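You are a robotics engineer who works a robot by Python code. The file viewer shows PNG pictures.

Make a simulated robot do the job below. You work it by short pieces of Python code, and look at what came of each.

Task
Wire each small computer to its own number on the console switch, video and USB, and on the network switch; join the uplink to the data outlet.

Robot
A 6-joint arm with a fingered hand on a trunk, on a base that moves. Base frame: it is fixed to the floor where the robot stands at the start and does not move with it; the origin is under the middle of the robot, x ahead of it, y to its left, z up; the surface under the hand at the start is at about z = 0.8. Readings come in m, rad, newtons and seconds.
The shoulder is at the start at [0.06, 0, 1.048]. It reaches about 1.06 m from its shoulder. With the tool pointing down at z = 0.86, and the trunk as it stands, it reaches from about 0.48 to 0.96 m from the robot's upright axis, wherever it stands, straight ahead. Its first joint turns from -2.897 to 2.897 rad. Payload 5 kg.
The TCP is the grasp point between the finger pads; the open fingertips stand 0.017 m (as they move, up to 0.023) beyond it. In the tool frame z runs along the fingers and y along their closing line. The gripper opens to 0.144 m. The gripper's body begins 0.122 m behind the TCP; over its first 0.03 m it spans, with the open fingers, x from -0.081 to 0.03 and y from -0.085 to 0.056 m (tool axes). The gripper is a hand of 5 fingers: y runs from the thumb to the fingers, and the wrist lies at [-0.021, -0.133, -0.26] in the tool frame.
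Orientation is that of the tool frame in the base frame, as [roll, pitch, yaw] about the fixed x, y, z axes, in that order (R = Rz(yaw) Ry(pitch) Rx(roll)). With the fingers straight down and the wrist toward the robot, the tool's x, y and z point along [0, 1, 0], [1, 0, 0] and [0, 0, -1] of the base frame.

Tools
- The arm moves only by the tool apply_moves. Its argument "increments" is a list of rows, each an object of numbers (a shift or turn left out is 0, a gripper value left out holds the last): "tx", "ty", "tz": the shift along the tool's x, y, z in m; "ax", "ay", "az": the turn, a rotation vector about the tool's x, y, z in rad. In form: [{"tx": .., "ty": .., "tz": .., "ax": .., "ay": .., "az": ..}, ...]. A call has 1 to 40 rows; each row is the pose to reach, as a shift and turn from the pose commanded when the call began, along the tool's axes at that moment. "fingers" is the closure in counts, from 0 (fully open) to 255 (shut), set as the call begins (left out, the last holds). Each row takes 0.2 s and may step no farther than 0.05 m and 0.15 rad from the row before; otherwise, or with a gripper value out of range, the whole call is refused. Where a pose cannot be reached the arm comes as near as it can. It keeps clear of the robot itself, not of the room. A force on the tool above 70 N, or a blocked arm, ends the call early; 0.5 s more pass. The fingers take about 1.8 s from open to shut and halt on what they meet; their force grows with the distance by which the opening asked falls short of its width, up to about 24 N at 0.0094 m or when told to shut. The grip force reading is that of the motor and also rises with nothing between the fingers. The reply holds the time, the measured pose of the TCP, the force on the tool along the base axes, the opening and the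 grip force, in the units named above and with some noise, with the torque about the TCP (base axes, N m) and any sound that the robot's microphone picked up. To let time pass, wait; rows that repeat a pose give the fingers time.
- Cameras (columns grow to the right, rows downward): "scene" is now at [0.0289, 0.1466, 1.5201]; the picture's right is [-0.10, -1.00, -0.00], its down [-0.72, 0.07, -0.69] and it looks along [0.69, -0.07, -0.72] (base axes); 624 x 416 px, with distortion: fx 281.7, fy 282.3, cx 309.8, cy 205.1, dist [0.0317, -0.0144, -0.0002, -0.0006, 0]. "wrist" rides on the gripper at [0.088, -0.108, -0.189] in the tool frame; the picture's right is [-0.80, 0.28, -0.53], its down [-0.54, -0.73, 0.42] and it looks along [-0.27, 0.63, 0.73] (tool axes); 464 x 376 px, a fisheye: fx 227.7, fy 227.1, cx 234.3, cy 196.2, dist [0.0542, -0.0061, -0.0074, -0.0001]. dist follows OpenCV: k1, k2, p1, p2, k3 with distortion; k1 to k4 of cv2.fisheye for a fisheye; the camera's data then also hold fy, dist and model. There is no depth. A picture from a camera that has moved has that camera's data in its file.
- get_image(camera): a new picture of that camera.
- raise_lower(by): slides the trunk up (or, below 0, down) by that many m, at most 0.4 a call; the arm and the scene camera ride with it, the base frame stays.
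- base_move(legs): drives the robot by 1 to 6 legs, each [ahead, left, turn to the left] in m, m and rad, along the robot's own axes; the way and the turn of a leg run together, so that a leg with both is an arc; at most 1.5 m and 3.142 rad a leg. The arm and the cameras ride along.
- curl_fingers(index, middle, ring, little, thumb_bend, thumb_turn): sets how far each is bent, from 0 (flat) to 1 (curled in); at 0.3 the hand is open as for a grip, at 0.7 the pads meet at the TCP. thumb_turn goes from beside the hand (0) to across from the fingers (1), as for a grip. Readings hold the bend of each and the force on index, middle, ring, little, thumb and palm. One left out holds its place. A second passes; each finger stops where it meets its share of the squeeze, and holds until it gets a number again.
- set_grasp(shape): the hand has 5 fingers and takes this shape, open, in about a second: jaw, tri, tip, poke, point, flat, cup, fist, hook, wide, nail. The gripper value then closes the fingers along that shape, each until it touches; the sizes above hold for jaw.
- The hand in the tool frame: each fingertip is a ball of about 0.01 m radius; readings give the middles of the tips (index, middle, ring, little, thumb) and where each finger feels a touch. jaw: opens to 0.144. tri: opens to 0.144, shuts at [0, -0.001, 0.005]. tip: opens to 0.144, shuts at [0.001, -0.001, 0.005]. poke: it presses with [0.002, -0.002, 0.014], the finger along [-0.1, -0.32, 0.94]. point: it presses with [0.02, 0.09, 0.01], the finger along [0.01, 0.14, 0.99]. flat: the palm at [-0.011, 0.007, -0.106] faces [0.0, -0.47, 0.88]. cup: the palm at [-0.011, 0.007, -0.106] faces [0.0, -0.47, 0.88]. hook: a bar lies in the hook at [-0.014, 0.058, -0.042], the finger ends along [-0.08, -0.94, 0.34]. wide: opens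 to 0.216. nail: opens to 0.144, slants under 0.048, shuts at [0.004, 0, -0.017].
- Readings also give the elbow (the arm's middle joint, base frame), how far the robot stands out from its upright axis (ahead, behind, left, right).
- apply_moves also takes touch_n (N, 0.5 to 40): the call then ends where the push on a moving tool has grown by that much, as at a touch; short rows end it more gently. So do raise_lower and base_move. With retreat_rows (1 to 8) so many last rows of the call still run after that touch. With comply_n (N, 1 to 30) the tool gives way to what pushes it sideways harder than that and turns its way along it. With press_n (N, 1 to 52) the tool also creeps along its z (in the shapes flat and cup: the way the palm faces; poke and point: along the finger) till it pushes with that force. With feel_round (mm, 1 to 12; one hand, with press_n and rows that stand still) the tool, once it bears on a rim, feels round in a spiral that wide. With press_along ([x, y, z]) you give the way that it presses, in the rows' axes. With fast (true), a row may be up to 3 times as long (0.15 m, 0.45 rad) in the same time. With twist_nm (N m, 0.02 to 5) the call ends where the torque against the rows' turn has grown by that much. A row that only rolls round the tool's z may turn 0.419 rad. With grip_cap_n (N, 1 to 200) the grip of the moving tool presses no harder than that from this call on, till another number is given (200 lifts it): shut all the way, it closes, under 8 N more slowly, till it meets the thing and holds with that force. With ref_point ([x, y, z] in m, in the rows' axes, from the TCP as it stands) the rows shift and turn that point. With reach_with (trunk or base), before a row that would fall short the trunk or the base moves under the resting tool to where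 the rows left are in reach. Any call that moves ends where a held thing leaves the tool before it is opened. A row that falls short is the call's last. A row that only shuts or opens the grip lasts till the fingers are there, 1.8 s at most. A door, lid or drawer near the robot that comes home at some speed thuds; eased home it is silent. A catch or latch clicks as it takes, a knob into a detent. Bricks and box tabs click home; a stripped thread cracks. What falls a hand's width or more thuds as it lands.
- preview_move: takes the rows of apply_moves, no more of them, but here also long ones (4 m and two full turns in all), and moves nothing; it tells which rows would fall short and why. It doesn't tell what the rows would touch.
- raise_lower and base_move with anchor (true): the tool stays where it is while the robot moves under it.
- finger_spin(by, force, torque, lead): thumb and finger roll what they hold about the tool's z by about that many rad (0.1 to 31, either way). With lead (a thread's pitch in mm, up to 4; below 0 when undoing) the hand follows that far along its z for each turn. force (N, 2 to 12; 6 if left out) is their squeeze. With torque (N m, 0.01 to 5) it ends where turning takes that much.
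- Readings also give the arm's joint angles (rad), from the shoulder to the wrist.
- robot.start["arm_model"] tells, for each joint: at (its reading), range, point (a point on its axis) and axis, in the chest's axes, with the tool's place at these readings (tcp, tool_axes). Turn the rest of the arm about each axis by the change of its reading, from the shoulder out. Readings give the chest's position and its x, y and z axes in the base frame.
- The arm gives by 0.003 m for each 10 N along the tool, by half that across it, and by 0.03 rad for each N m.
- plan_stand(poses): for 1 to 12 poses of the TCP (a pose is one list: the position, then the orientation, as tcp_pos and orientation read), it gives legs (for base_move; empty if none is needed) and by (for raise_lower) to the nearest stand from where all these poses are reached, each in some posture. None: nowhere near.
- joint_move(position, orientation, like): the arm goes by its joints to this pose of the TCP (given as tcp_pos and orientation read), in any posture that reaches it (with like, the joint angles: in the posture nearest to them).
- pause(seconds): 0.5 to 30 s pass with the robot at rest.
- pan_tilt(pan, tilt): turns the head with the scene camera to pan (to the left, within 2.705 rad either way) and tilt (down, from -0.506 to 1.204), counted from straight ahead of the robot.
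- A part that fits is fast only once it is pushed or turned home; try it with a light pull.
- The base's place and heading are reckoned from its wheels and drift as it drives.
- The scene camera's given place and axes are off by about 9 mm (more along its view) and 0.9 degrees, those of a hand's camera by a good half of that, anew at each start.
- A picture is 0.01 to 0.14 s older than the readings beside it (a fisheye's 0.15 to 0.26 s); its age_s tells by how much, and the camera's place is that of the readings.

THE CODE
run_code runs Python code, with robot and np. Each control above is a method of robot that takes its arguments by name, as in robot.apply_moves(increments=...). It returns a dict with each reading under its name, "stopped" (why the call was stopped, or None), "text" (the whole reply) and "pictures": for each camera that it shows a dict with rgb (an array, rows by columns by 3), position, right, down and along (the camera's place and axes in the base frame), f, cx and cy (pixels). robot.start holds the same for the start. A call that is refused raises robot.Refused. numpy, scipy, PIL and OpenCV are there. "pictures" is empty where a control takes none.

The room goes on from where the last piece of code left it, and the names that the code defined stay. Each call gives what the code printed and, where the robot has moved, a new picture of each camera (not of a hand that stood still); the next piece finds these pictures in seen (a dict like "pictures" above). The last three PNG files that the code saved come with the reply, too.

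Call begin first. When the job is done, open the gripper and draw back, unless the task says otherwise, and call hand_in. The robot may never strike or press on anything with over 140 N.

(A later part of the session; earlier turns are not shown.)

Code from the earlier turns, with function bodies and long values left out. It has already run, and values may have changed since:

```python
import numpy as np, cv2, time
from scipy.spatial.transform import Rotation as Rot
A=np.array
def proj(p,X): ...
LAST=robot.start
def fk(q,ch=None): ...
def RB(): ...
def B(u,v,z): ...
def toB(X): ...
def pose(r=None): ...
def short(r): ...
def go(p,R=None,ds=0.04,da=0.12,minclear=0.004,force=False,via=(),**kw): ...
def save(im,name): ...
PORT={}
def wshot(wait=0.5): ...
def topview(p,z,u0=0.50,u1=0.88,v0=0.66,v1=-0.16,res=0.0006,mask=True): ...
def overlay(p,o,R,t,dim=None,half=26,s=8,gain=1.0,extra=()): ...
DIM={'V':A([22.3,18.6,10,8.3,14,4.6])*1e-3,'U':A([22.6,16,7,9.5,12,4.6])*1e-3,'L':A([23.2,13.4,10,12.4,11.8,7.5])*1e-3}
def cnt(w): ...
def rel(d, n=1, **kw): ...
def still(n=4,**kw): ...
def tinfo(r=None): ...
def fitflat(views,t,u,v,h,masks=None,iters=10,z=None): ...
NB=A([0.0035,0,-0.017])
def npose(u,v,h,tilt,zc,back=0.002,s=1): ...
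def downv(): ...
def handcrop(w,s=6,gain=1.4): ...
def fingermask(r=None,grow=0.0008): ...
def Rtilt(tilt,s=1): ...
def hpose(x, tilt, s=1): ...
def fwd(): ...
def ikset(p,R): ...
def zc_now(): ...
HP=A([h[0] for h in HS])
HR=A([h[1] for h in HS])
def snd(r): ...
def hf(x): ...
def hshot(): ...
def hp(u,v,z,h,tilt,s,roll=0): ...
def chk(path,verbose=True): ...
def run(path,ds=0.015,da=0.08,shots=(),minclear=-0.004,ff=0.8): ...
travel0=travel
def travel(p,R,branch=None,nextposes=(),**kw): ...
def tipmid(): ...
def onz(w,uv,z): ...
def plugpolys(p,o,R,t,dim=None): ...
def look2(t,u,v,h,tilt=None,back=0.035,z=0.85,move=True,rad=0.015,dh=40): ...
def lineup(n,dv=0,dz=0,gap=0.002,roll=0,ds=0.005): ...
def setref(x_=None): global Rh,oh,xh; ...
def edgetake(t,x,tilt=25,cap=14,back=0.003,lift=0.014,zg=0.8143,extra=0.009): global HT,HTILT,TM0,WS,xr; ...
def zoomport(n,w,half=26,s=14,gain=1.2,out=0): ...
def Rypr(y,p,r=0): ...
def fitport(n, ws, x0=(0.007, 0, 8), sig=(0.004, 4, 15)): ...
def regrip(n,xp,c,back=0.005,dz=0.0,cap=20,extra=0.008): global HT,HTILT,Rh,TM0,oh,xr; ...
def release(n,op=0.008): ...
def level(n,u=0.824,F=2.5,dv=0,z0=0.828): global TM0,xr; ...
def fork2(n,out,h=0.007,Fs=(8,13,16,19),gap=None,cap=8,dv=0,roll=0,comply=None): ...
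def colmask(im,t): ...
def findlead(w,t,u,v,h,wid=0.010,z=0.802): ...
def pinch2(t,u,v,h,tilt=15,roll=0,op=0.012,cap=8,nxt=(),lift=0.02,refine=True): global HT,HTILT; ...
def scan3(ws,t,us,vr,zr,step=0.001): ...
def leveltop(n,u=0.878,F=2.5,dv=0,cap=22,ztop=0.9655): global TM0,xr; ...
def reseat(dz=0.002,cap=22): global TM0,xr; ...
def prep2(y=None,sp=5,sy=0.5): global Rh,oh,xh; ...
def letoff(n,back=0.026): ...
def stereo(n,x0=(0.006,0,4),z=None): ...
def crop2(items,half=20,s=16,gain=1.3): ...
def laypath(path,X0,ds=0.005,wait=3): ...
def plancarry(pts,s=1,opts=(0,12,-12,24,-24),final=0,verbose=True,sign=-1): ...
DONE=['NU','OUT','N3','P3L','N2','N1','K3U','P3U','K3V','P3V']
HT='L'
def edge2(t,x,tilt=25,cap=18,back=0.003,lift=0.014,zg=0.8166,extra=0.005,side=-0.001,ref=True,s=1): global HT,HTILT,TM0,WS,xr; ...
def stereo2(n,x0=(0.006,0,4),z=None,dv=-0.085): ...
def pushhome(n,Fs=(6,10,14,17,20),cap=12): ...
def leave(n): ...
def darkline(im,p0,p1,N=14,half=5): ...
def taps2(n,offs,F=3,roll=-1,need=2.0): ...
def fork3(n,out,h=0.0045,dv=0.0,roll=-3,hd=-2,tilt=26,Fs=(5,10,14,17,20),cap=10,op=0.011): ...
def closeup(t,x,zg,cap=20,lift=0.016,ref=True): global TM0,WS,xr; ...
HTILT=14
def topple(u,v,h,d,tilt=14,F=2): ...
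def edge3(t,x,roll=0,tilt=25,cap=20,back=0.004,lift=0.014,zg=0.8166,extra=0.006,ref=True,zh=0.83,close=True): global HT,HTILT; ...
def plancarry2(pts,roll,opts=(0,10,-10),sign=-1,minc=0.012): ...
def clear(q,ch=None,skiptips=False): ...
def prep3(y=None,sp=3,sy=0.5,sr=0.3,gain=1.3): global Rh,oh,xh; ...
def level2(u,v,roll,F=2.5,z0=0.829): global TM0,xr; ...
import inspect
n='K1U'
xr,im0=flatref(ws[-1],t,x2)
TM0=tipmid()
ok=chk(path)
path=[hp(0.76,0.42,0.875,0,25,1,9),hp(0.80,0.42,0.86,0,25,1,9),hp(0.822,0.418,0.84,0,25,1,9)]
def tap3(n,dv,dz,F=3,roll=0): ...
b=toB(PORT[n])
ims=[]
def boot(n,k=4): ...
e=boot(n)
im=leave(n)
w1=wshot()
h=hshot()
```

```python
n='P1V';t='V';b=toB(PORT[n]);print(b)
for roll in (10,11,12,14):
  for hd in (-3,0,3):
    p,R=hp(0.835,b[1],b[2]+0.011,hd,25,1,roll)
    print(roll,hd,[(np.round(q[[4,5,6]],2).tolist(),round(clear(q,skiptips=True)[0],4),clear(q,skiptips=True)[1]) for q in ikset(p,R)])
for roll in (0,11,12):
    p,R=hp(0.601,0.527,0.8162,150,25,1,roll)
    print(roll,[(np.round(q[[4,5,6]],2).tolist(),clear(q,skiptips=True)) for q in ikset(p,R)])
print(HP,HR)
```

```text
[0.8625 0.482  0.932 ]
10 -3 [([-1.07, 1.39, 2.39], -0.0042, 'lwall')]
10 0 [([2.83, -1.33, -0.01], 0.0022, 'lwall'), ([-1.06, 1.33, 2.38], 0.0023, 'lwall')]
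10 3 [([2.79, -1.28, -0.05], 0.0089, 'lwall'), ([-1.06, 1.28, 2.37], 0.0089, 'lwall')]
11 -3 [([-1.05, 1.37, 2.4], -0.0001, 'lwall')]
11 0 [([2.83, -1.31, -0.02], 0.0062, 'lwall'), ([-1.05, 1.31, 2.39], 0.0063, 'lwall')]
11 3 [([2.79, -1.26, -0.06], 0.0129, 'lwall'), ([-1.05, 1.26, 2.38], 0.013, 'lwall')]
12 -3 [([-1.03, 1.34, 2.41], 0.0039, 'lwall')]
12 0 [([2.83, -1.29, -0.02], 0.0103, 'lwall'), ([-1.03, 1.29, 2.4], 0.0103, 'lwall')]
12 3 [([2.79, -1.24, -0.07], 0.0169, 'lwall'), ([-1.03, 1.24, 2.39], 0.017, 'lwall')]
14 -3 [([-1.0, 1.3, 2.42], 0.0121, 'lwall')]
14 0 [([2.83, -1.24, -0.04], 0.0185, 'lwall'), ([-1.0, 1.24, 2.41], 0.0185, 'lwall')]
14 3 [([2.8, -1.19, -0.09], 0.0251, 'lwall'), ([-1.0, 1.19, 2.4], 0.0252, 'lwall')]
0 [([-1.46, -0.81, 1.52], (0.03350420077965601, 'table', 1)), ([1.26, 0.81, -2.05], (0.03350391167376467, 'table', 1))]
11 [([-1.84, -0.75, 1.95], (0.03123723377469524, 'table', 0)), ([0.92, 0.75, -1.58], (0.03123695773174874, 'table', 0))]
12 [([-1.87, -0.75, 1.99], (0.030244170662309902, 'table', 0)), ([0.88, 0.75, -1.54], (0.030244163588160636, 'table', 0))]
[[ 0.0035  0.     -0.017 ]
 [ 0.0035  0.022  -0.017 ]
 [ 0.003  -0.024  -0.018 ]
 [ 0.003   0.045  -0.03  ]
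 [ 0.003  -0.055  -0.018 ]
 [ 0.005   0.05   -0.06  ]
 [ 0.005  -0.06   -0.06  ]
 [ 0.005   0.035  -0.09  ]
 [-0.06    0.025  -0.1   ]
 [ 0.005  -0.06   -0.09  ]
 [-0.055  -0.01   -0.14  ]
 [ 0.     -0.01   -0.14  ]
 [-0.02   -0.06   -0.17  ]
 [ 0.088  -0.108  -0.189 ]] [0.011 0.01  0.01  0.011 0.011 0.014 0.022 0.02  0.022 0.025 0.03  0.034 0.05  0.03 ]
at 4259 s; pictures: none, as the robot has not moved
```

```python
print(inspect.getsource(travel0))
p,R=hp(0.79,0.42,0.99,0,25,1,12);ims=[]
for br in (-1,1):
    travel(p,R,branch=br);h=hshot();q=A(LAST['joint angles']);print(np.round(q,2),clear(q))
    pts=fk(q)[2];im=h['rgb'].copy();c=proj(h,pts[4][None])[0].astype(int)
    im=cv2.resize(im[c[1]-70:c[1]+70,c[0]-60:c[0]+80],None,fx=5,fy=5,interpolation=cv2.INTER_CUBIC)
    for P_,r_ in ((pts[4],0.058),(pts[5],0.05)):
        cc=proj(h,P_[None])[0];rr=np.linalg.norm(proj(h,(P_+B(0,r_,0))[None])[0]-cc)
        cv2.circle(im,tuple(((cc-c+[60,70]+0.5)*5).astype(int).tolist()),int(rr*5),(255,0,0),1)
    ims.append(im)
save(np.hstack(ims),'a.png')
```

```text
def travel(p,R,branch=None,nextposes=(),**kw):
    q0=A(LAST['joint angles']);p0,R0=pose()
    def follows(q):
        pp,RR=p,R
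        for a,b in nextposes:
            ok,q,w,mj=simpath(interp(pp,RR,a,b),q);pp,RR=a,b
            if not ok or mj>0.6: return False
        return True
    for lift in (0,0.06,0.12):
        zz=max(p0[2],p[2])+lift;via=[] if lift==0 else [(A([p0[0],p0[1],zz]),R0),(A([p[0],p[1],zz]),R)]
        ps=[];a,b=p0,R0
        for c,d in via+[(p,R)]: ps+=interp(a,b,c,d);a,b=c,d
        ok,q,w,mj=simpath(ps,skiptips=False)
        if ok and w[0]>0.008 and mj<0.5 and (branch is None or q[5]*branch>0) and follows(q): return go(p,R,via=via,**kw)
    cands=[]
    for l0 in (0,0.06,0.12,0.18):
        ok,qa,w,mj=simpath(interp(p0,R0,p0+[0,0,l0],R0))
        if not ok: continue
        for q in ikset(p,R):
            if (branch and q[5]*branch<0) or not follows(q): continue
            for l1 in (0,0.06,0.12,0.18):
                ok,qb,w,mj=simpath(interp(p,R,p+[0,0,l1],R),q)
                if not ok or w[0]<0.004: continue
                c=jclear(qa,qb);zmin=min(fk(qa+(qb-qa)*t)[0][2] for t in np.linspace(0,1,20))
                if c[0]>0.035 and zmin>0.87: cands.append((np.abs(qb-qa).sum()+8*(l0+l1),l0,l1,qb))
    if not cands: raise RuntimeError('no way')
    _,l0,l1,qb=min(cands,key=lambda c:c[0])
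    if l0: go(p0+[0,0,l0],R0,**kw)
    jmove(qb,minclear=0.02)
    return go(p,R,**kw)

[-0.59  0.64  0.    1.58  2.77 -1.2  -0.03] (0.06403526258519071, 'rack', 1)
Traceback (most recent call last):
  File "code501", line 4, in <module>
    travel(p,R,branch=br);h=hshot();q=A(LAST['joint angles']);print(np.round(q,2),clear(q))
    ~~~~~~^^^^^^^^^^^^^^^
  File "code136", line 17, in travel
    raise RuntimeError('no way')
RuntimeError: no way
at 4262 s; pictures: scene, wrist
```

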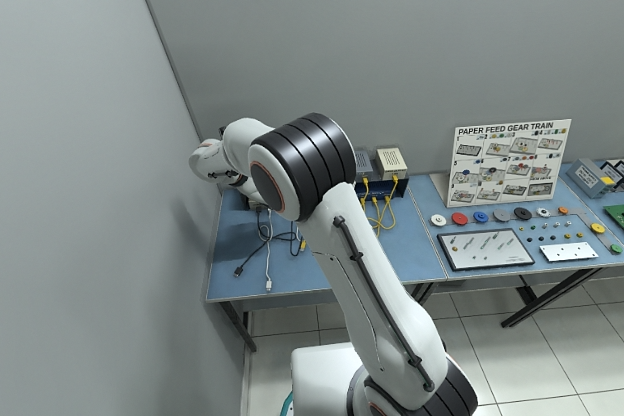

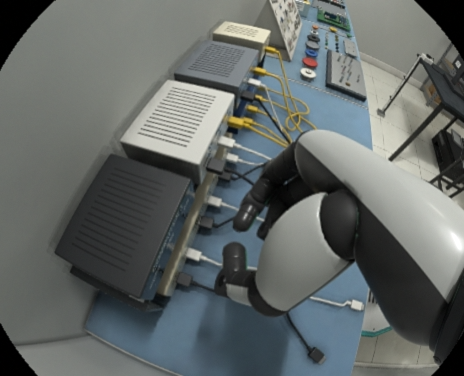

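```python
def wristpic():
    h=hshot();q=A(LAST['joint angles']);print(np.round(q,2),clear(q))
    pts=fk(q)[2];im=h['rgb'].copy();c=proj(h,pts[4][None])[0].astype(int)
    im=cv2.resize(im[c[1]-70:c[1]+70,c[0]-60:c[0]+80],None,fx=5,fy=5,interpolation=cv2.INTER_CUBIC)
    for P_,r_ in ((pts[4],0.058),(pts[5],0.05)):
        cc=proj(h,P_[None])[0];rr=np.linalg.norm(proj(h,(P_+B(0,r_,0))[None])[0]-cc)
        cv2.circle(im,tuple(((cc-c+[60,70]+0.5)*5).astype(int).tolist()),int(rr*5),(255,0,0),1)
    return im
pf,Rf=hp(0.66,0.10,1.03,60,20,1,0)
travel(pf,Rf,branch=-1);travel(pf,Rf,branch=1);print(LAST['joint angles'])
travel(p,R,branch=1);ims.append(wristpic());save(np.hstack(ims),'a.png')
```

```text
jmove B[0.6622 0.1013 1.0121] F[ 0.7 -0.5  0.6] w0.0142 ff0.1 st=None  [0.302, -0.037, 0.0, 2.466, -1.496, -0.143, 1.969]
jmove B[0.6615 0.1024 1.0722] F[-0.1 -0.   0.3] w0.0142 ff0.1 st=None  [0.3, -0.171, 0.0, 2.412, 0.51, 0.257, -0.225]
[0.302, -0.038, 0.0, 2.464, 1.503, 0.141, -1.173]
jmove B[0.794  0.4239 0.9745] F[-0.3  0.1  0.7] w0.0142 ff0.0 st=None  [-0.593, 0.635, 0.0, 1.583, -1.033, 1.201, 2.443]
[-0.6   0.64  0.    1.59 -1.04  1.19  2.46] (0.06470555633294972, 'rack', 1)
at 4283 s; pictures: scene, wrist, a.png
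```

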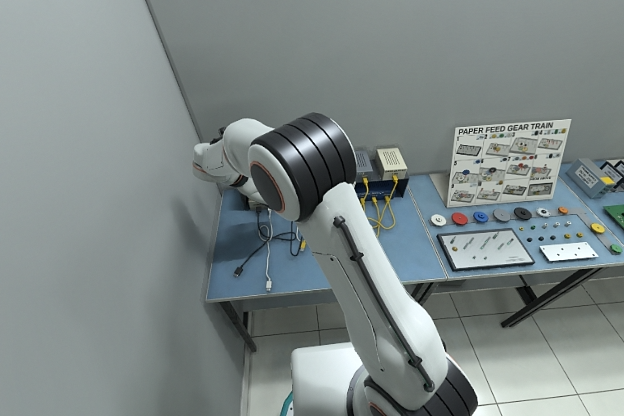

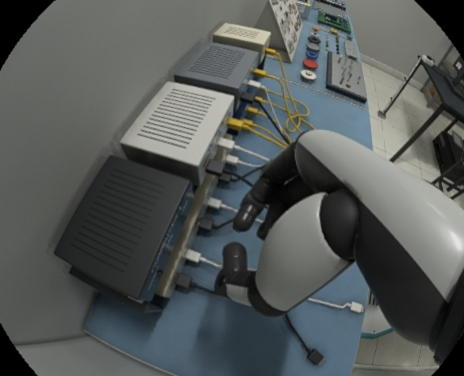

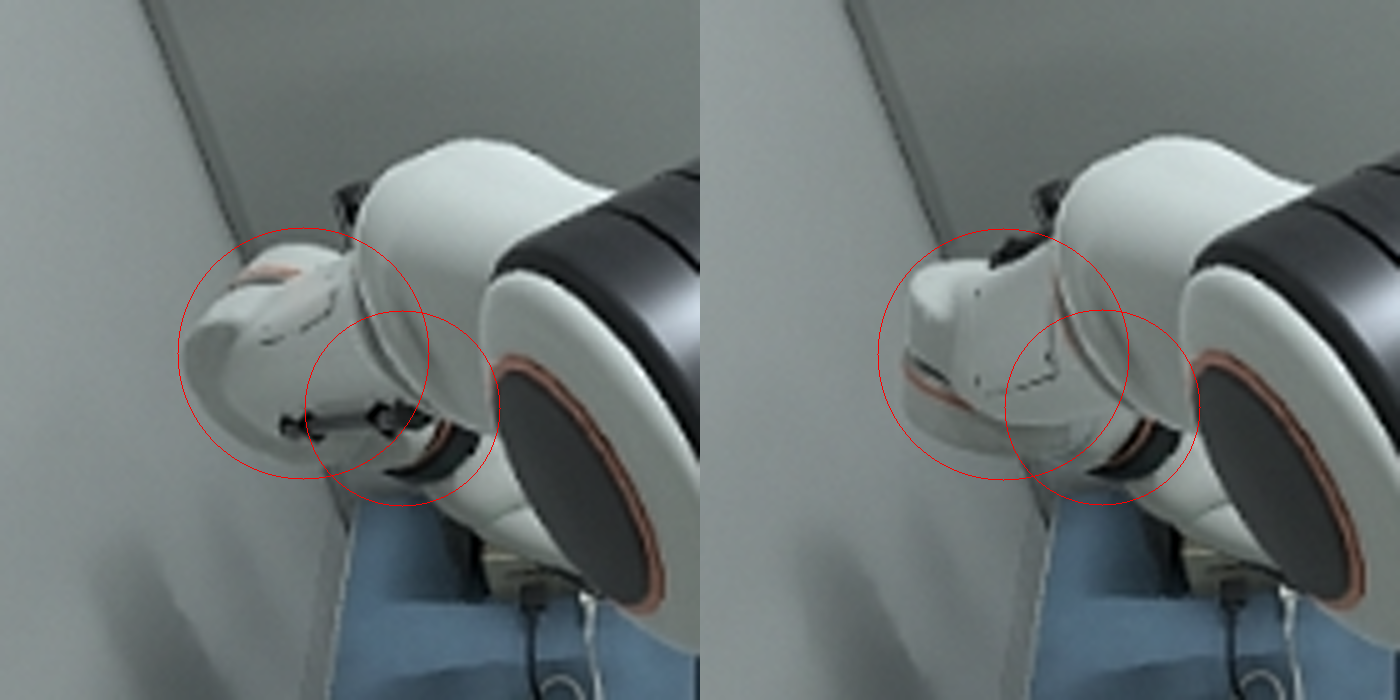

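```python
travel(*npose(0.601,0.527,150,25,0.86,back=0.035),branch=1,fingers=cnt(0.036),grip_cap_n=200);print(LAST['joint angles'])
rel([0,0,-0.01],n=2)
x,im,w=look2(t,0.601,0.527,150,tilt=25,move=False);save(im,'a.png');print(short(LAST))
```

```text
jmove B[0.6292 0.5124 0.9029] F[1.  0.3 0.4] w0.0142 ff0.0 st=None  [-0.305, 0.648, 0.0, 1.861, 0.979, 0.897, -1.789]
[-0.307, 0.777, 0.0, 1.829, 1.086, 0.86, -1.913]
plug [  0.6006   0.5286 152.2054] coarse [  0.601   0.528 150.   ] 0.89
B[0.6272 0.5125 0.8342] F[ 1.  -0.1 -0.8] w0.0337 ff0.0 st=None
at 4292 s; pictures: scene, wrist, a.png
```

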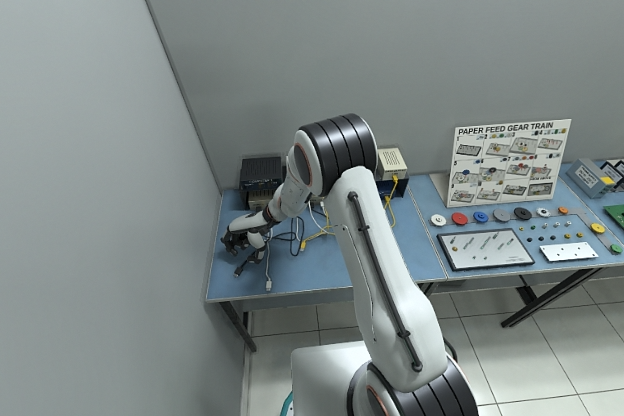

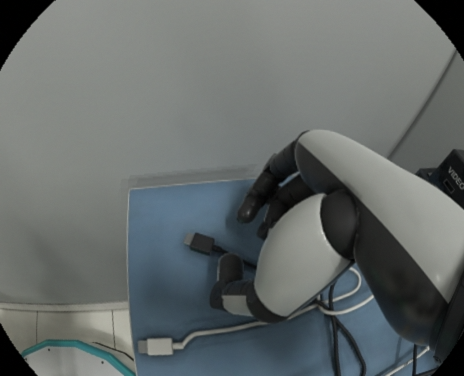

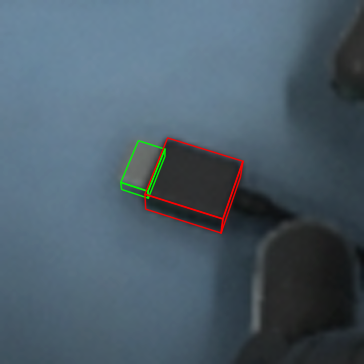

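```python
im=edge3(t,x,roll=11.5,back=0.004,extra=0.006,zg=0.8162,lift=0.012);save(im,'a.png')
```

```text
down zc 0.8162 0.0242 [0.45, -0.17, 0.71] ff[0.4, 0.1, 0.1, 0.1, 0.1, 0.1] tipI[0.003, 0.0225, -0.0161] tipT[0.0038, -0.0243, -0.0177] touchI[-0.0035, 0.0285, -0.0082] touchTNone
zc 0.8162 ff[0.4, 0.1, 0.1, 0.1, 0.1, 0.1] tipI[0.003, 0.0225, -0.0161] tipT[0.0038, -0.0243, -0.0177] touchI[-0.0035, 0.0285, -0.0082] touchTNone
shut zc 0.8161 B[0.6005 0.5286 0.7995] F[0.1 0.7 0. ] w0.0116 ff20.0 st=None  ff[17.0, 0.1, 0.1, 0.0, 17.0, 0.0] tipI[0.0041, 0.0164, -0.016] tipT[0.0035, -0.0202, -0.017] touchI[-0.0019, 0.0088, -0.0068] touchT[-0.0015, -0.0111, -0.0055]
up B[0.5997 0.5273 0.8122] F[ 0.8 -0.3 -0.7] w0.0116 ff19.7 st=None  ff[16.8, 0.1, 0.0, 0.1, 16.9, 0.0] tipI[0.0041, 0.0164, -0.016] tipT[0.0035, -0.0202, -0.017] touchI[-0.0015, 0.0094, -0.007] touchT[-0.0015, -0.0119, -0.006]
flatref [  0.0022  -0.0013  -0.0049  -1.4333   0.4796 -11.5692]
at 4303 s; pictures: scene, wrist, a.png
```

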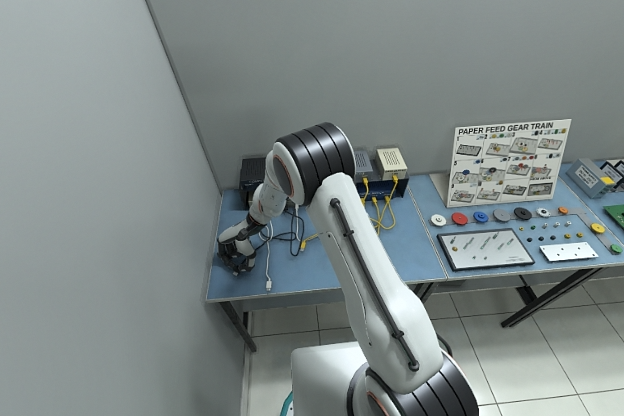

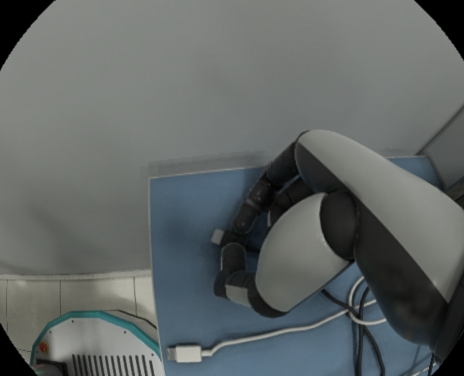

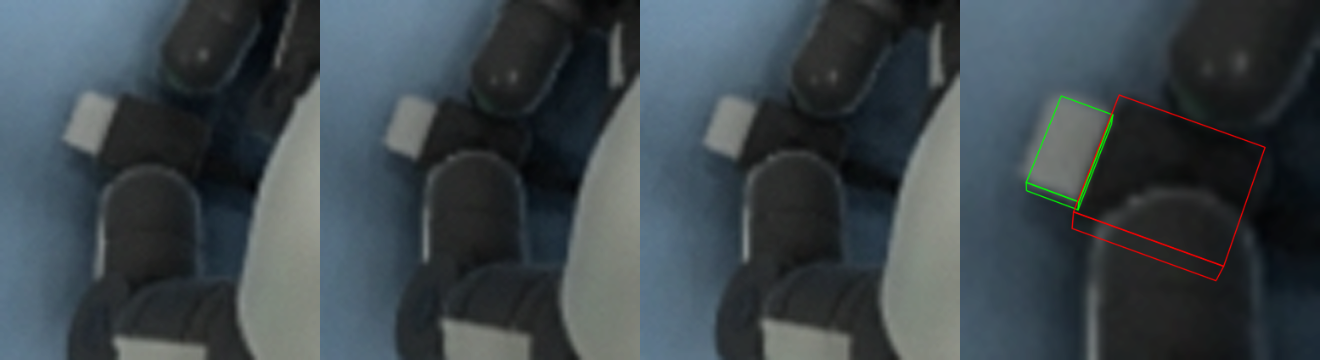

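```python
setref();w_ref=wshot()
pts=[(0.59,0.515,0.86,152),(0.61,0.48,0.90,115),(0.62,0.46,0.92,80),(0.62,0.455,0.93,40),(0.63,0.455,0.94,3),(0.73,0.46,0.96,1.4)]
path=plancarry2(pts,11.5,sign=1);ok=chk(path);print(ok)
if ok: run(path,ds=0.01,da=0.05,shots=(2,4,5))
```

```text
no way at 3
Traceback (most recent call last):
  File "code505", line 3, in <module>
    path=plancarry2(pts,11.5,sign=1);ok=chk(path);print(ok)
                                        ~~~^^^^^^
  File "code127", line 5, in chk
    for p,R in path: ps+=interp(p0,R0,p,R,0.03,0.1);p0,R0=p,R
               ^^^^
TypeError: 'NoneType' object is not iterable
at 4304 s; pictures: scene, wrist
```

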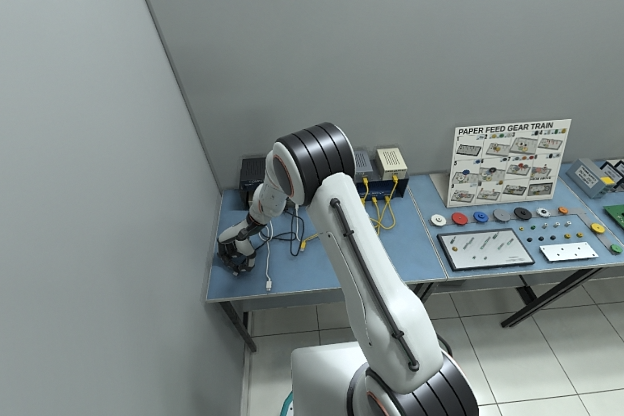

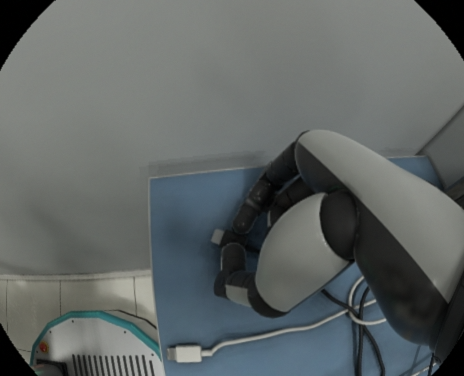

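```python
for (u,v,z) in [(0.62,0.46,0.92),(0.70,0.45,0.95)]:
  for hd in (150,120,100,80,60,40,20,0):
    p,R=hp(u,v,z,hd,25,1,11.5);print(u,hd,[np.round(q[[0,3,4,5,6]],2).tolist() for q in ikset(p,R)])
print([j['range'] for j in robot.start['arm_model']['joints']] if 'joints' in robot.start['arm_model'] else robot.start['arm_model'])
```

```text
0.62 150 [[-0.28, 1.84, -2.01, -0.92, 2.14], [-0.28, 1.84, 0.64, 0.92, -1.49]]
0.62 120 [[-0.3, 2.11, -1.74, -0.53, 2.12], [-0.3, 2.11, 1.13, 0.53, -1.29]]
0.62 100 [[-0.37, 2.24, -1.32, -0.28, 1.93], [-0.37, 2.24, 1.68, 0.28, -1.36]]
0.62 80 [[-0.49, 2.32, 0.2, -0.14, 0.74]]
0.62 60 [[-0.63, 2.33, 1.46, -0.33, -0.0], [-0.63, 2.33, -1.85, 0.33, 2.97]]
0.62 40 [[-0.76, 2.26, 2.0, -0.59, 0.01], [-0.76, 2.26, -1.45, 0.59, 2.85]]
0.62 20 [[-0.84, 2.12, 2.38, -0.85, 0.15], [-0.84, 2.12, -1.2, 0.85, 2.85]]
0.62 0 [[-0.86, 1.95, 2.7, -1.1, 0.34], [-0.86, 1.95, -1.04, 1.1, 2.88]]
0.7 150 [[-0.22, 1.56, 0.46, 1.1, -1.4], [-0.22, 1.55, -2.08, -1.1, 2.34]]
0.7 120 [[-0.23, 1.86, 0.81, 0.66, -1.06], [-0.23, 1.86, -2.0, -0.66, 2.42]]
0.7 100 [[-0.29, 2.02, 1.04, 0.36, -0.81], [-0.29, 2.02, -1.92, -0.36, 2.52]]
0.7 80 [[-0.39, 2.12, 0.83, 0.06, -0.09]]
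0.7 60 [[-0.5, 2.14, 1.91, -0.26, -0.62], [-0.5, 2.14, -1.36, 0.26, 2.39]]
0.7 40 [[-0.62, 2.09, 2.16, -0.57, -0.32], [-0.62, 2.09, -1.27, 0.57, 2.53]]
0.7 20 [[-0.7, 1.96, 2.45, -0.86, -0.07], [-0.7, 1.96, -1.15, 0.86, 2.62]]
0.7 0 [[-0.74, 1.79, 2.72, -1.15, 0.17], [-0.74, 1.79, -1.05, 1.15, 2.69]]
{'at': [0.99623, -0.14486, 0.0, 1.97763, 0.30439, 1.19834, -1.58493], 'range': [[-2.86234, 2.86234], [-1.46608, 2.05949], [0.0, 0.0], [0.03491, 2.56563], [-2.86234, 2.86234], [-2.86234, 2.86234], [-3.00197, 3.00197]], 'point': [[0.0598, 0.0003, -0.1714], [0.0598, 0.0003, 0.0003], [0.0514, 0.0132, 0.1053], [0.053, 0.0108, 0.3559], [0.1274, -0.1042, 0.3598], [0.2739, -0.3304, 0.2876], [0.316, -0.3305, 0.2317]], 'axis': [[0.0002, -0.0003, -1.0], [0.8394, 0.5435, 0.0], [0.0, 0.0, 0.0], [0.8394, 0.5435, 0.0], [0.525, -0.8109, -0.2587], [0.9925, -0.0129, 0.1212], [0.6015, -0.0008, -0.7989]], 'slides': [False, False, False, False, False, False, False], 'tcp': [0.4071, -0.3093, 0.0273], 'tool_axes': [[0.0007, 1.0, -0.0004], [1.0, -0.0007, -0.0004], [-0.0004, -0.0004, -1.0]]}
at 4304 s; pictures: none, as the robot has not moved
```

```python
for uu in (0.68,0.70,0.72):
    pts=[(0.60,0.515,0.86,152),(uu-0.03,0.48,0.91,125),(uu,0.46,0.93,100),(uu,0.455,0.935,80),(uu,0.455,0.94,60),(uu,0.455,0.94,35),(uu-0.03,0.455,0.94,3),(0.73,0.46,0.96,1.4)]
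    path=plancarry2(pts,11.5,sign=1)
    if path:
        ok=chk(path);print(uu,ok)
        print([np.round(Rot.from_matrix(RB().T@R@Rtilt(25).T).as_euler('ZYX',degrees=True)).tolist() for p,R in path])
        if ok: break
```

```text
plan 1.64 [-0.71  0.63  0.    1.69 -1.05  1.17  2.6 ]
True [-0.71  0.63  0.    1.69 -1.05  1.17  2.6 ] (0.03339334622889283, 'lwall', 10) 0.41 every row is in reach

0.68 True
[[152.0, 0.0, 11.0], [125.0, 0.0, 12.0], [100.0, 0.0, 11.0], [80.0, 0.0, 22.0], [64.0, 9.0, 22.0], [35.0, 0.0, 11.0], [3.0, 0.0, 12.0], [1.0, 0.0, 12.0]]
at 4304 s; pictures: scene, wrist
```

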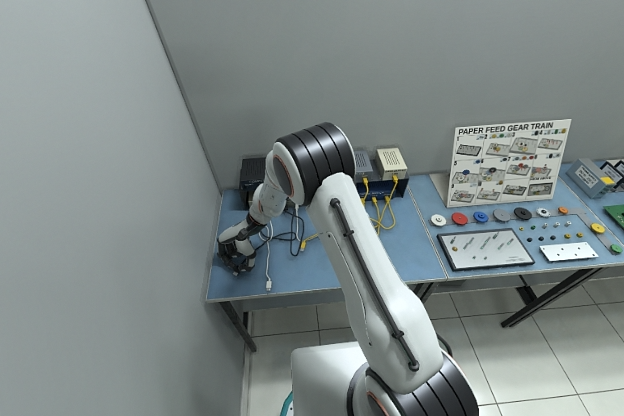

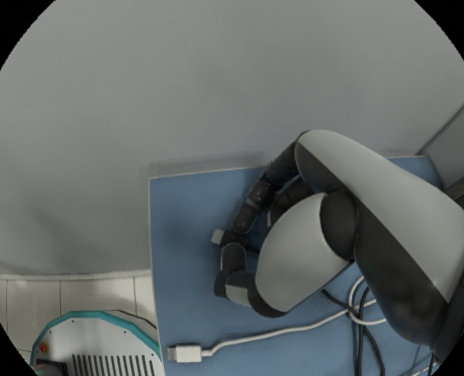

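```python
run(path,ds=0.01,da=0.04,shots=(2,5,7));print(LAST['joint angles'],tinfo())
```

```text
0 B[0.5968 0.5145 0.8429] F[0.3 0.2 0. ] w0.0116 ff20.0 st=None  16.9 []
1 B[0.6453 0.4808 0.8943] F[-0.9 -0.8 -0.1] w0.0110 ff19.9 st=None  15.5 []
2 B[0.6762 0.4647 0.9135] F[ 0.5  0.8 -0.1] w0.0106 ff20.5 st=None  16.8 []
3 B[0.673  0.4593 0.9173] F[-0.1  0.8 -0.5] w0.0106 ff19.8 st=None  17.6 []
4 B[0.6744 0.461  0.9253] F[-0.2  1.  -0.8] w0.0105 ff20.1 st=None  17.6 []
5 B[0.6828 0.4597 0.9254] F[-0.5 -0.1  0.5] w0.0105 ff19.9 st=None  17.0 []
6 B[0.6534 0.4576 0.9223] F[-0.1  0.3 -0.8] w0.0099 ff20.4 st=None  17.4 []
7 B[0.7328 0.4622 0.9427] F[ 0.1  0.1 -0.7] w0.0098 ff20.1 st=None  17.9 []
[-0.714, 0.623, 0.0, 1.696, -1.045, 1.168, 2.608] ff[17.9, 0.0, 0.0, 0.0, 17.8, 0.0] tipI[0.0038, 0.0147, -0.0158] tipT[0.0038, -0.0198, -0.0174] touchI[-0.0018, 0.0075, -0.0063] touchT[-0.0024, -0.0114, -0.0061]
at 4325 s; pictures: scene, wrist, a.png
```

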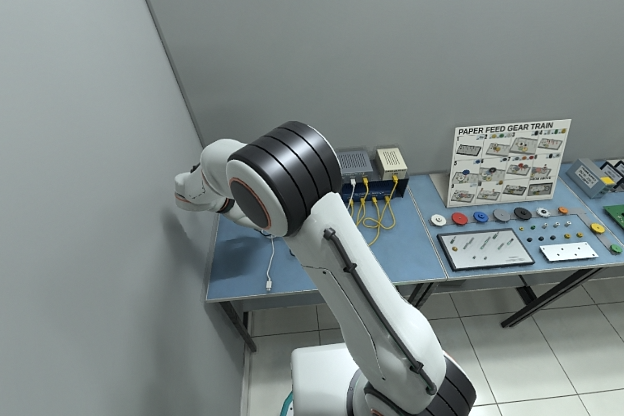

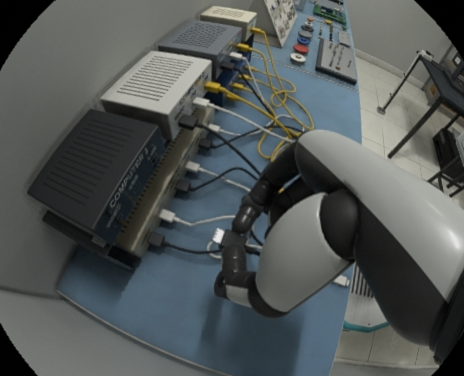

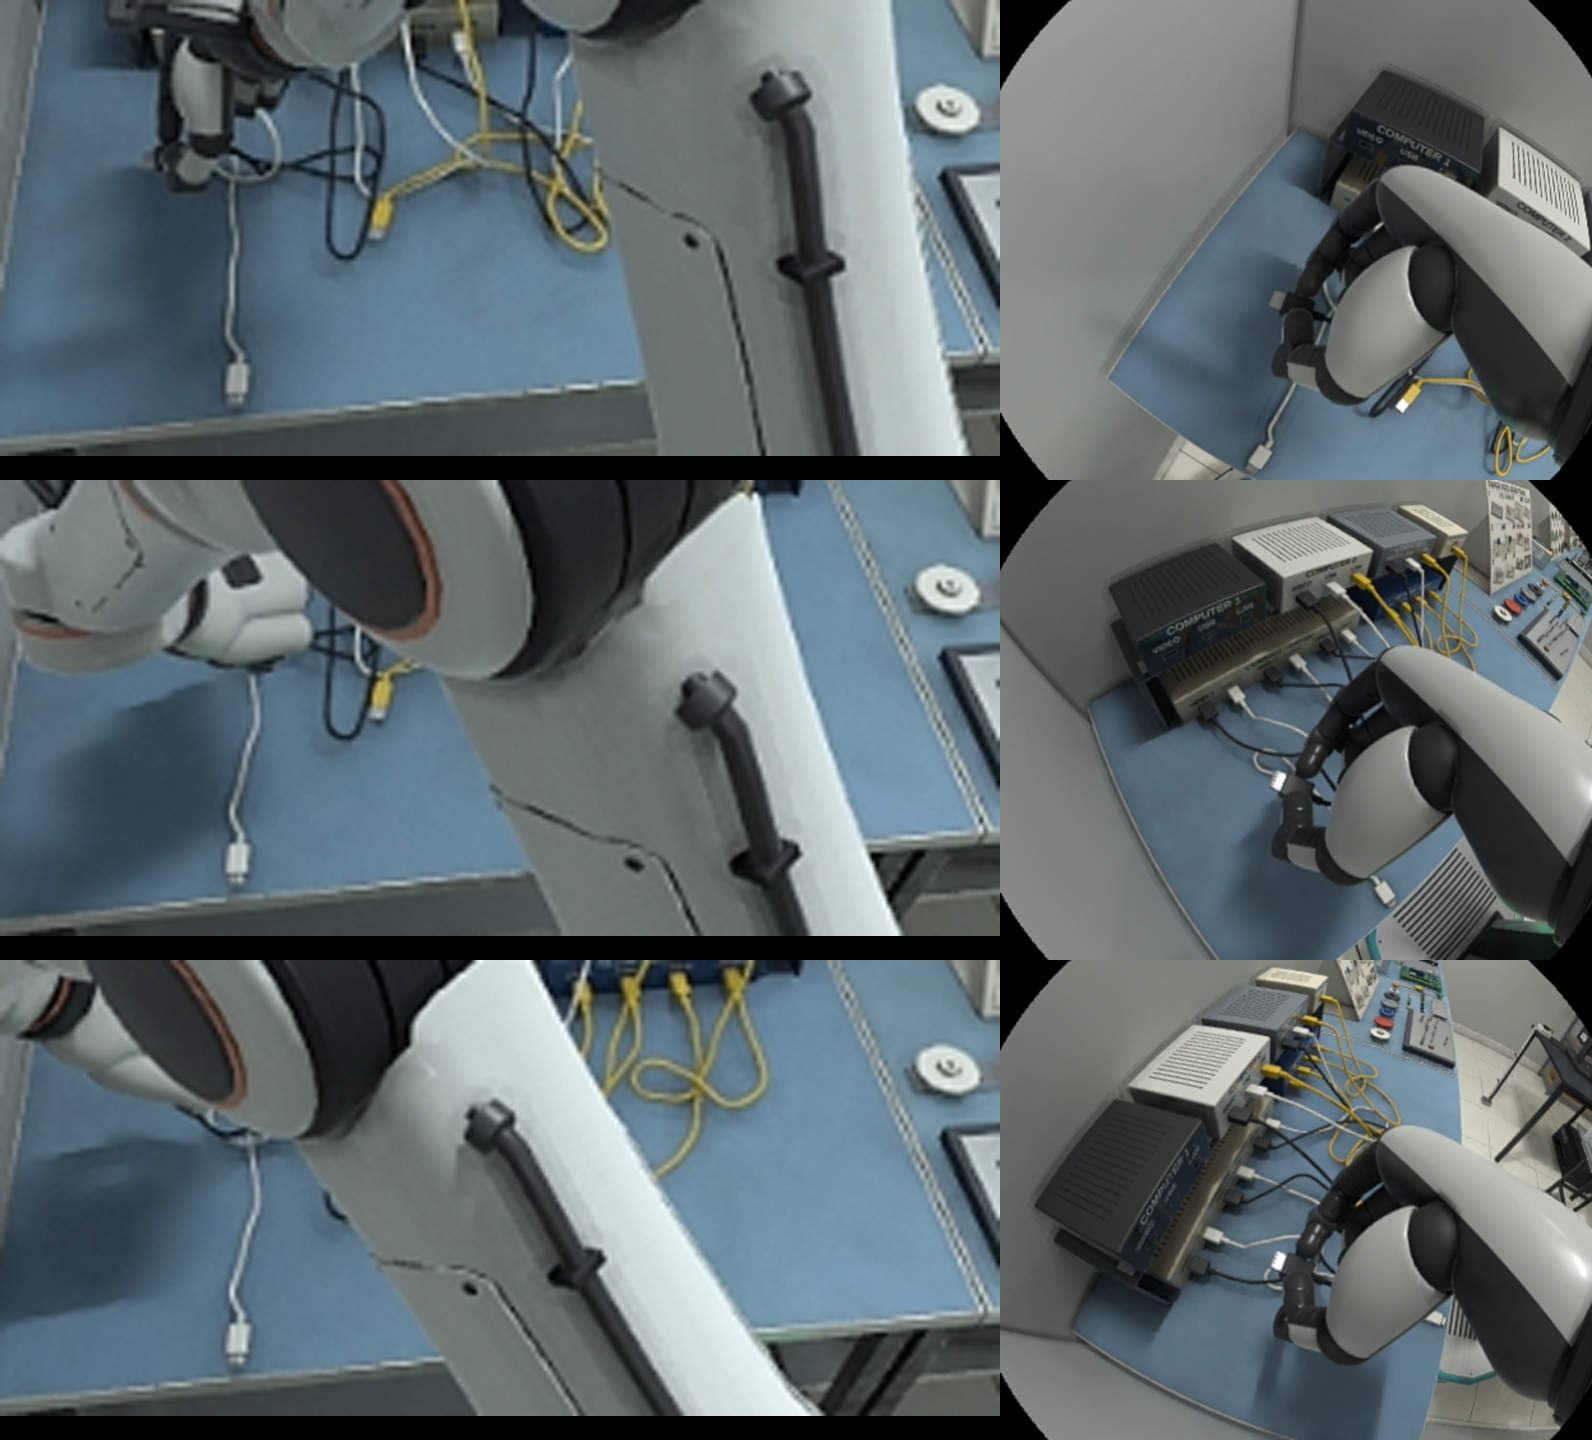

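```python
path=[hp(0.78,0.46,0.98,1.4,25,1,11.5),hp(0.82,0.46,0.999,1.4,25,1,11.5)]
run(path,ds=0.01,da=0.04);print(tinfo(),LAST['width']);w=wshot()
im=prep3(sp=10,sy=2,sr=2);save(np.hstack([handcrop(w_ref,5),handcrop(w,5),cv2.resize(im,(450,450))]),'a.png')
```

```text
0 B[0.7848 0.4633 0.9625] F[-0.5 -0.  -0.8] w0.0098 ff20.0 st=None  17.9 []
1 B[0.8245 0.4639 0.9828] F[-0.6 -0.6  0.2] w0.0098 ff20.0 st=None  18.0 []
ff[18.0, 0.0, 0.0, 0.0, 17.8, 0.0] tipI[0.0038, 0.0147, -0.0158] tipT[0.0038, -0.0198, -0.0174] touchI[-0.0029, 0.0076, -0.0079] touchT[-0.0034, -0.0119, -0.0063] 0.0098
hand [ 0.0022 -0.0014 -0.0048 -0.5004  9.2325 -6.4758] ref [  0.0022  -0.0013  -0.0049  -1.4333   0.4796 -11.5692] w 0.0098 ff[17.9, 0.1, 0.0, 0.0, 17.8, 0.1] tipI[0.0038, 0.0147, -0.0158] tipT[0.0038, -0.0198, -0.0174] touchI[-0.0017, 0.0082, -0.0077] touchT[-0.0029, -0.0118, -0.0063]
at 4330 s; pictures: scene, wrist, a.png
```

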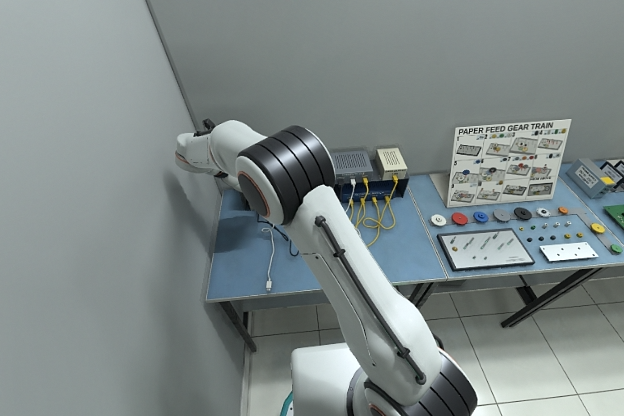

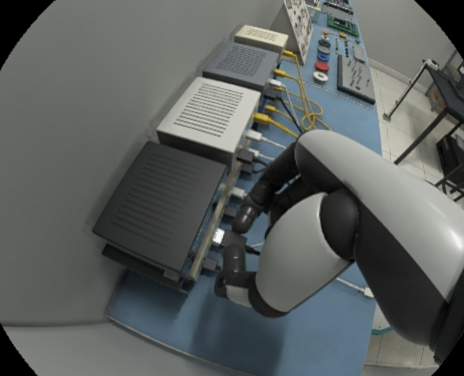

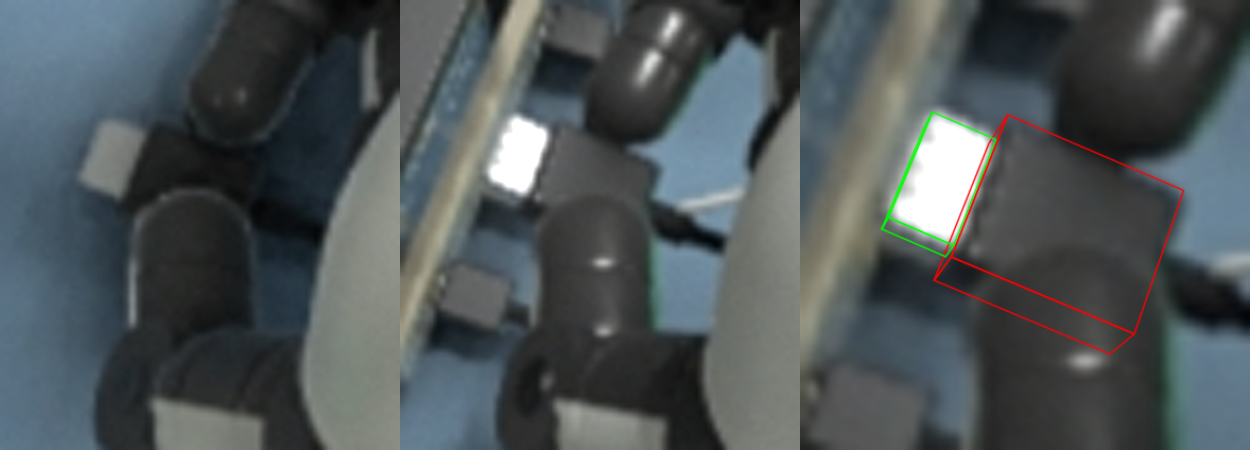

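```python
def leveltop3(v,roll,u=0.875,F=2.5,ztop=0.968):
    global xr,TM0
    go(*hp(u,v,0.999,-xr[3],HTILT,1,roll),ds=0.01,minclear=-0.004);w0=wshot()
    rel([0,0,-0.022],n=11,touch_n=1.5);r=still(10,press_n=F,press_along=downv());print('zc %.4f'%zc_now(),r['mean force'],tinfo(),LAST['width']);w=wshot();TM0=tipmid()
    p,R=pose();c=toB(p+R@hpose(xr,HTILT,1)[0]);print('centre by ref',c,'expected z',ztop+DIM[HT][2]/2)
    zz=ztop+DIM[HT][2]/2
    x3,(o3,R3)=fitflat([w],HT,c[0],c[1],0,masks=[fingermask()],z=zz);cc=w['tR'].T@(o3-R3[:,0]*DIM[HT][0]/2-w['tp'])
    e=Rot.from_matrix(Rtilt(HTILT).T@w['tR'].T@R3).as_euler('ZYX',degrees=True);xn=np.r_[cc,e[0],-e[1],e[2]];print('topref',xn,'old',xr)
    im=overlay(w,o3,R3,HT,gain=1.3)
    rel([0,0,0.010],n=4);w2=wshot()
    return xn,np.hstack([handcrop(w0,4),handcrop(w,4),cv2.resize(im,(360,360)),handcrop(w2,4)])
xn,im=leveltop3(0.46,11.5);save(im,'a.png')
```

```text
zc 0.9859 [0.28, 0.16, 1.98] ff[18.2, 0.0, 0.0, 0.0, 18.4, 0.0] tipI[0.0038, 0.0147, -0.0158] tipT[0.0038, -0.0198, -0.0174] touchI[-0.002, 0.008, -0.0076] touchT[-0.0027, -0.0122, -0.0062] 0.0098
centre by ref [0.8776 0.4633 0.9749] expected z 0.973
topref [  0.0013  -0.0005  -0.003   -3.7572   0.676  -11.404 ] old [  0.0022  -0.0013  -0.0049  -1.4333   0.4796 -11.5692]
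at 4338 s; pictures: scene, wrist, a.png
```

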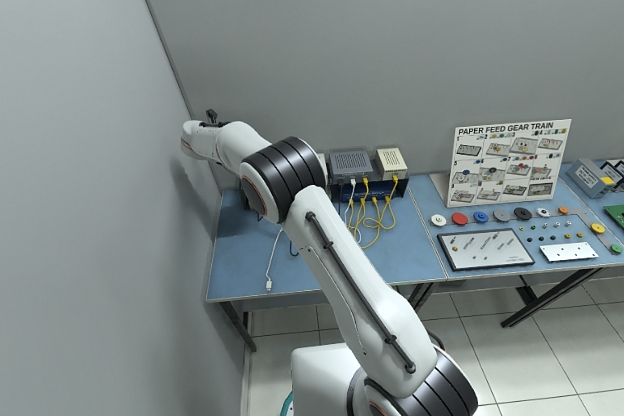

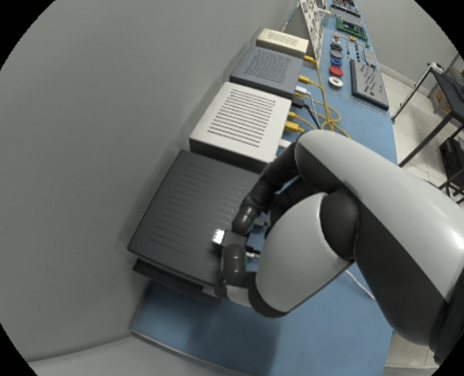

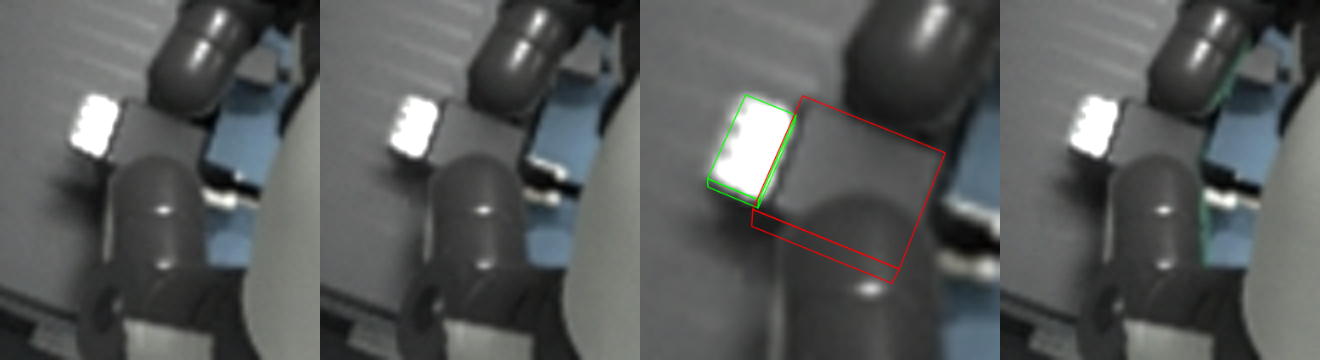

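```python
rel([0,0,-0.012],n=8,touch_n=1.5);ims=[]
for F in (3.5,5):
    r=still(8,press_n=F,press_along=downv());p,R=pose();print(F,'zc %.4f'%zc_now(),r['mean force'],tinfo(),LAST['width'],toB(p+R@hpose(xr,HTILT,1)[0]));ims.append(handcrop(wshot(),5))
r=still(4,press_n=2,press_along=downv());p,R=pose();print('zc %.4f'%zc_now(),toB(p+R@hpose(xr,HTILT,1)[0]));wl=wshot();ims.append(handcrop(wl,5))
save(np.hstack(ims),'a.png')
```

```text
3.5 zc 0.9837 [0.53, 0.19, 2.21] ff[18.1, 0.0, 0.0, 0.0, 18.2, 0.0] tipI[0.0038, 0.0147, -0.0158] tipT[0.0025, -0.0192, -0.0176] touchI[-0.0022, 0.0079, -0.0062] touchT[-0.0031, -0.0111, -0.0055] 0.0098 [0.877  0.4651 0.9727]
5 zc 0.9835 [0.02, -0.42, 4.25] ff[19.1, 0.1, 0.0, 0.0, 19.1, 0.0] tipI[0.0038, 0.0147, -0.0158] tipT[0.0023, -0.0206, -0.0181] touchI[-0.0024, 0.0077, -0.0071] touchT[-0.0032, -0.0118, -0.0048] 0.01 [0.8769 0.4652 0.9725]
zc 0.9836 [0.8768 0.4652 0.9726]
at 4347 s; pictures: scene, wrist, a.png
```

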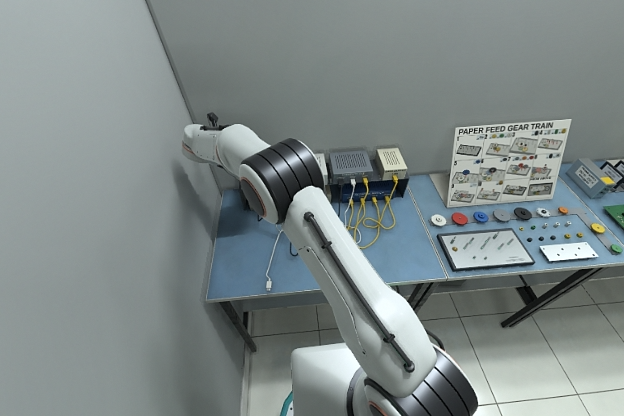

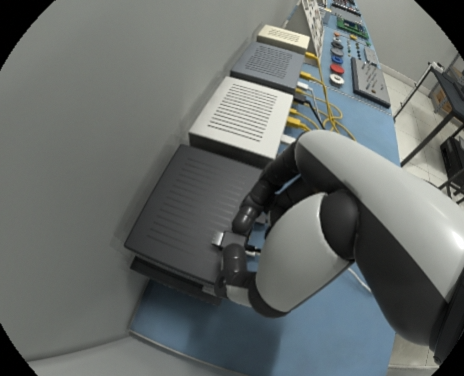

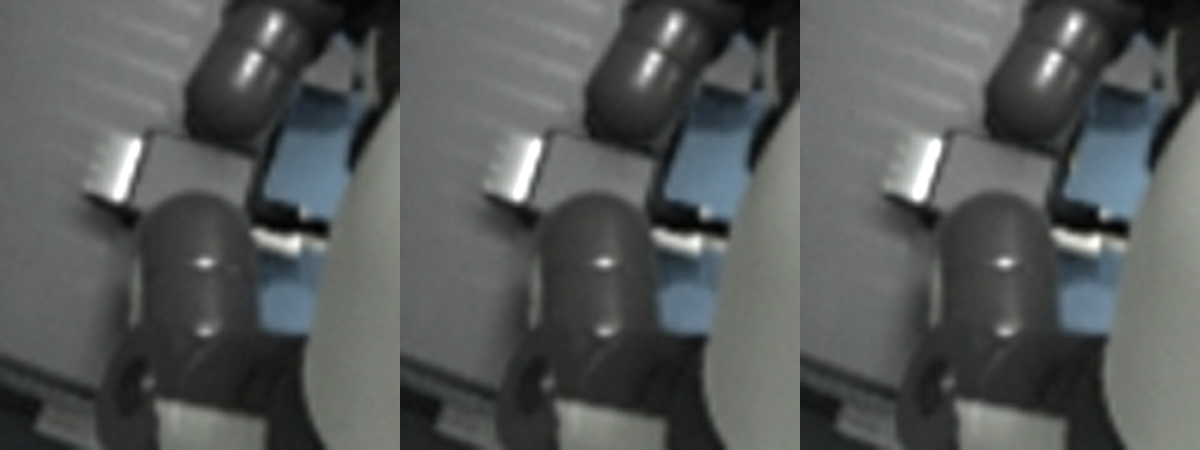

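```python
p,R=pose();c=toB(p+R@hpose(xr,HTILT,1)[0])
x3,(o3,R3)=fitflat([wl],HT,c[0],c[1],0,masks=[fingermask()],z=0.9727);cc=wl['tR'].T@(o3-R3[:,0]*DIM[HT][0]/2-wl['tp'])
e=Rot.from_matrix(Rtilt(HTILT).T@wl['tR'].T@R3).as_euler('ZYX',degrees=True);xn=np.r_[cc,e[0],-e[1],e[2]];print(xn);im0=overlay(wl,o3,R3,HT,gain=1.3)
rel([0,0,0.008],n=4);rel([-0.05,0,0],n=6)
go(*hp(0.822,0.470,0.95,0.5,25,1,11.5),ds=0.006,minclear=-0.004)
xr_old=xr.copy();xr=xn.copy();xr[1]=-0.0017;xr[2]=-0.0049
im=prep3(sp=1.5,sy=2,sr=0.5);save(np.hstack([cv2.resize(im0,(450,450)),cv2.resize(im,(450,450)),handcrop(wshot(),5)]),'a.png')
```

```text
[  0.002   -0.0017  -0.0047   1.5102  -0.407  -11.3869]
hand [  0.0018  -0.0017  -0.005   -3.3594  -3.2615 -11.2818] ref [  0.002   -0.0017  -0.0049   1.5102  -0.407  -11.3869] w 0.0098 ff[16.8, 0.1, 0.1, 0.1, 16.7, 0.0] tipI[0.0038, 0.0147, -0.0158] tipT[0.0028, -0.019, -0.0163] touchI[-0.0017, 0.0082, -0.0066] touchT[-0.0023, -0.0124, -0.0059]
at 4353 s; pictures: scene, wrist, a.png
```

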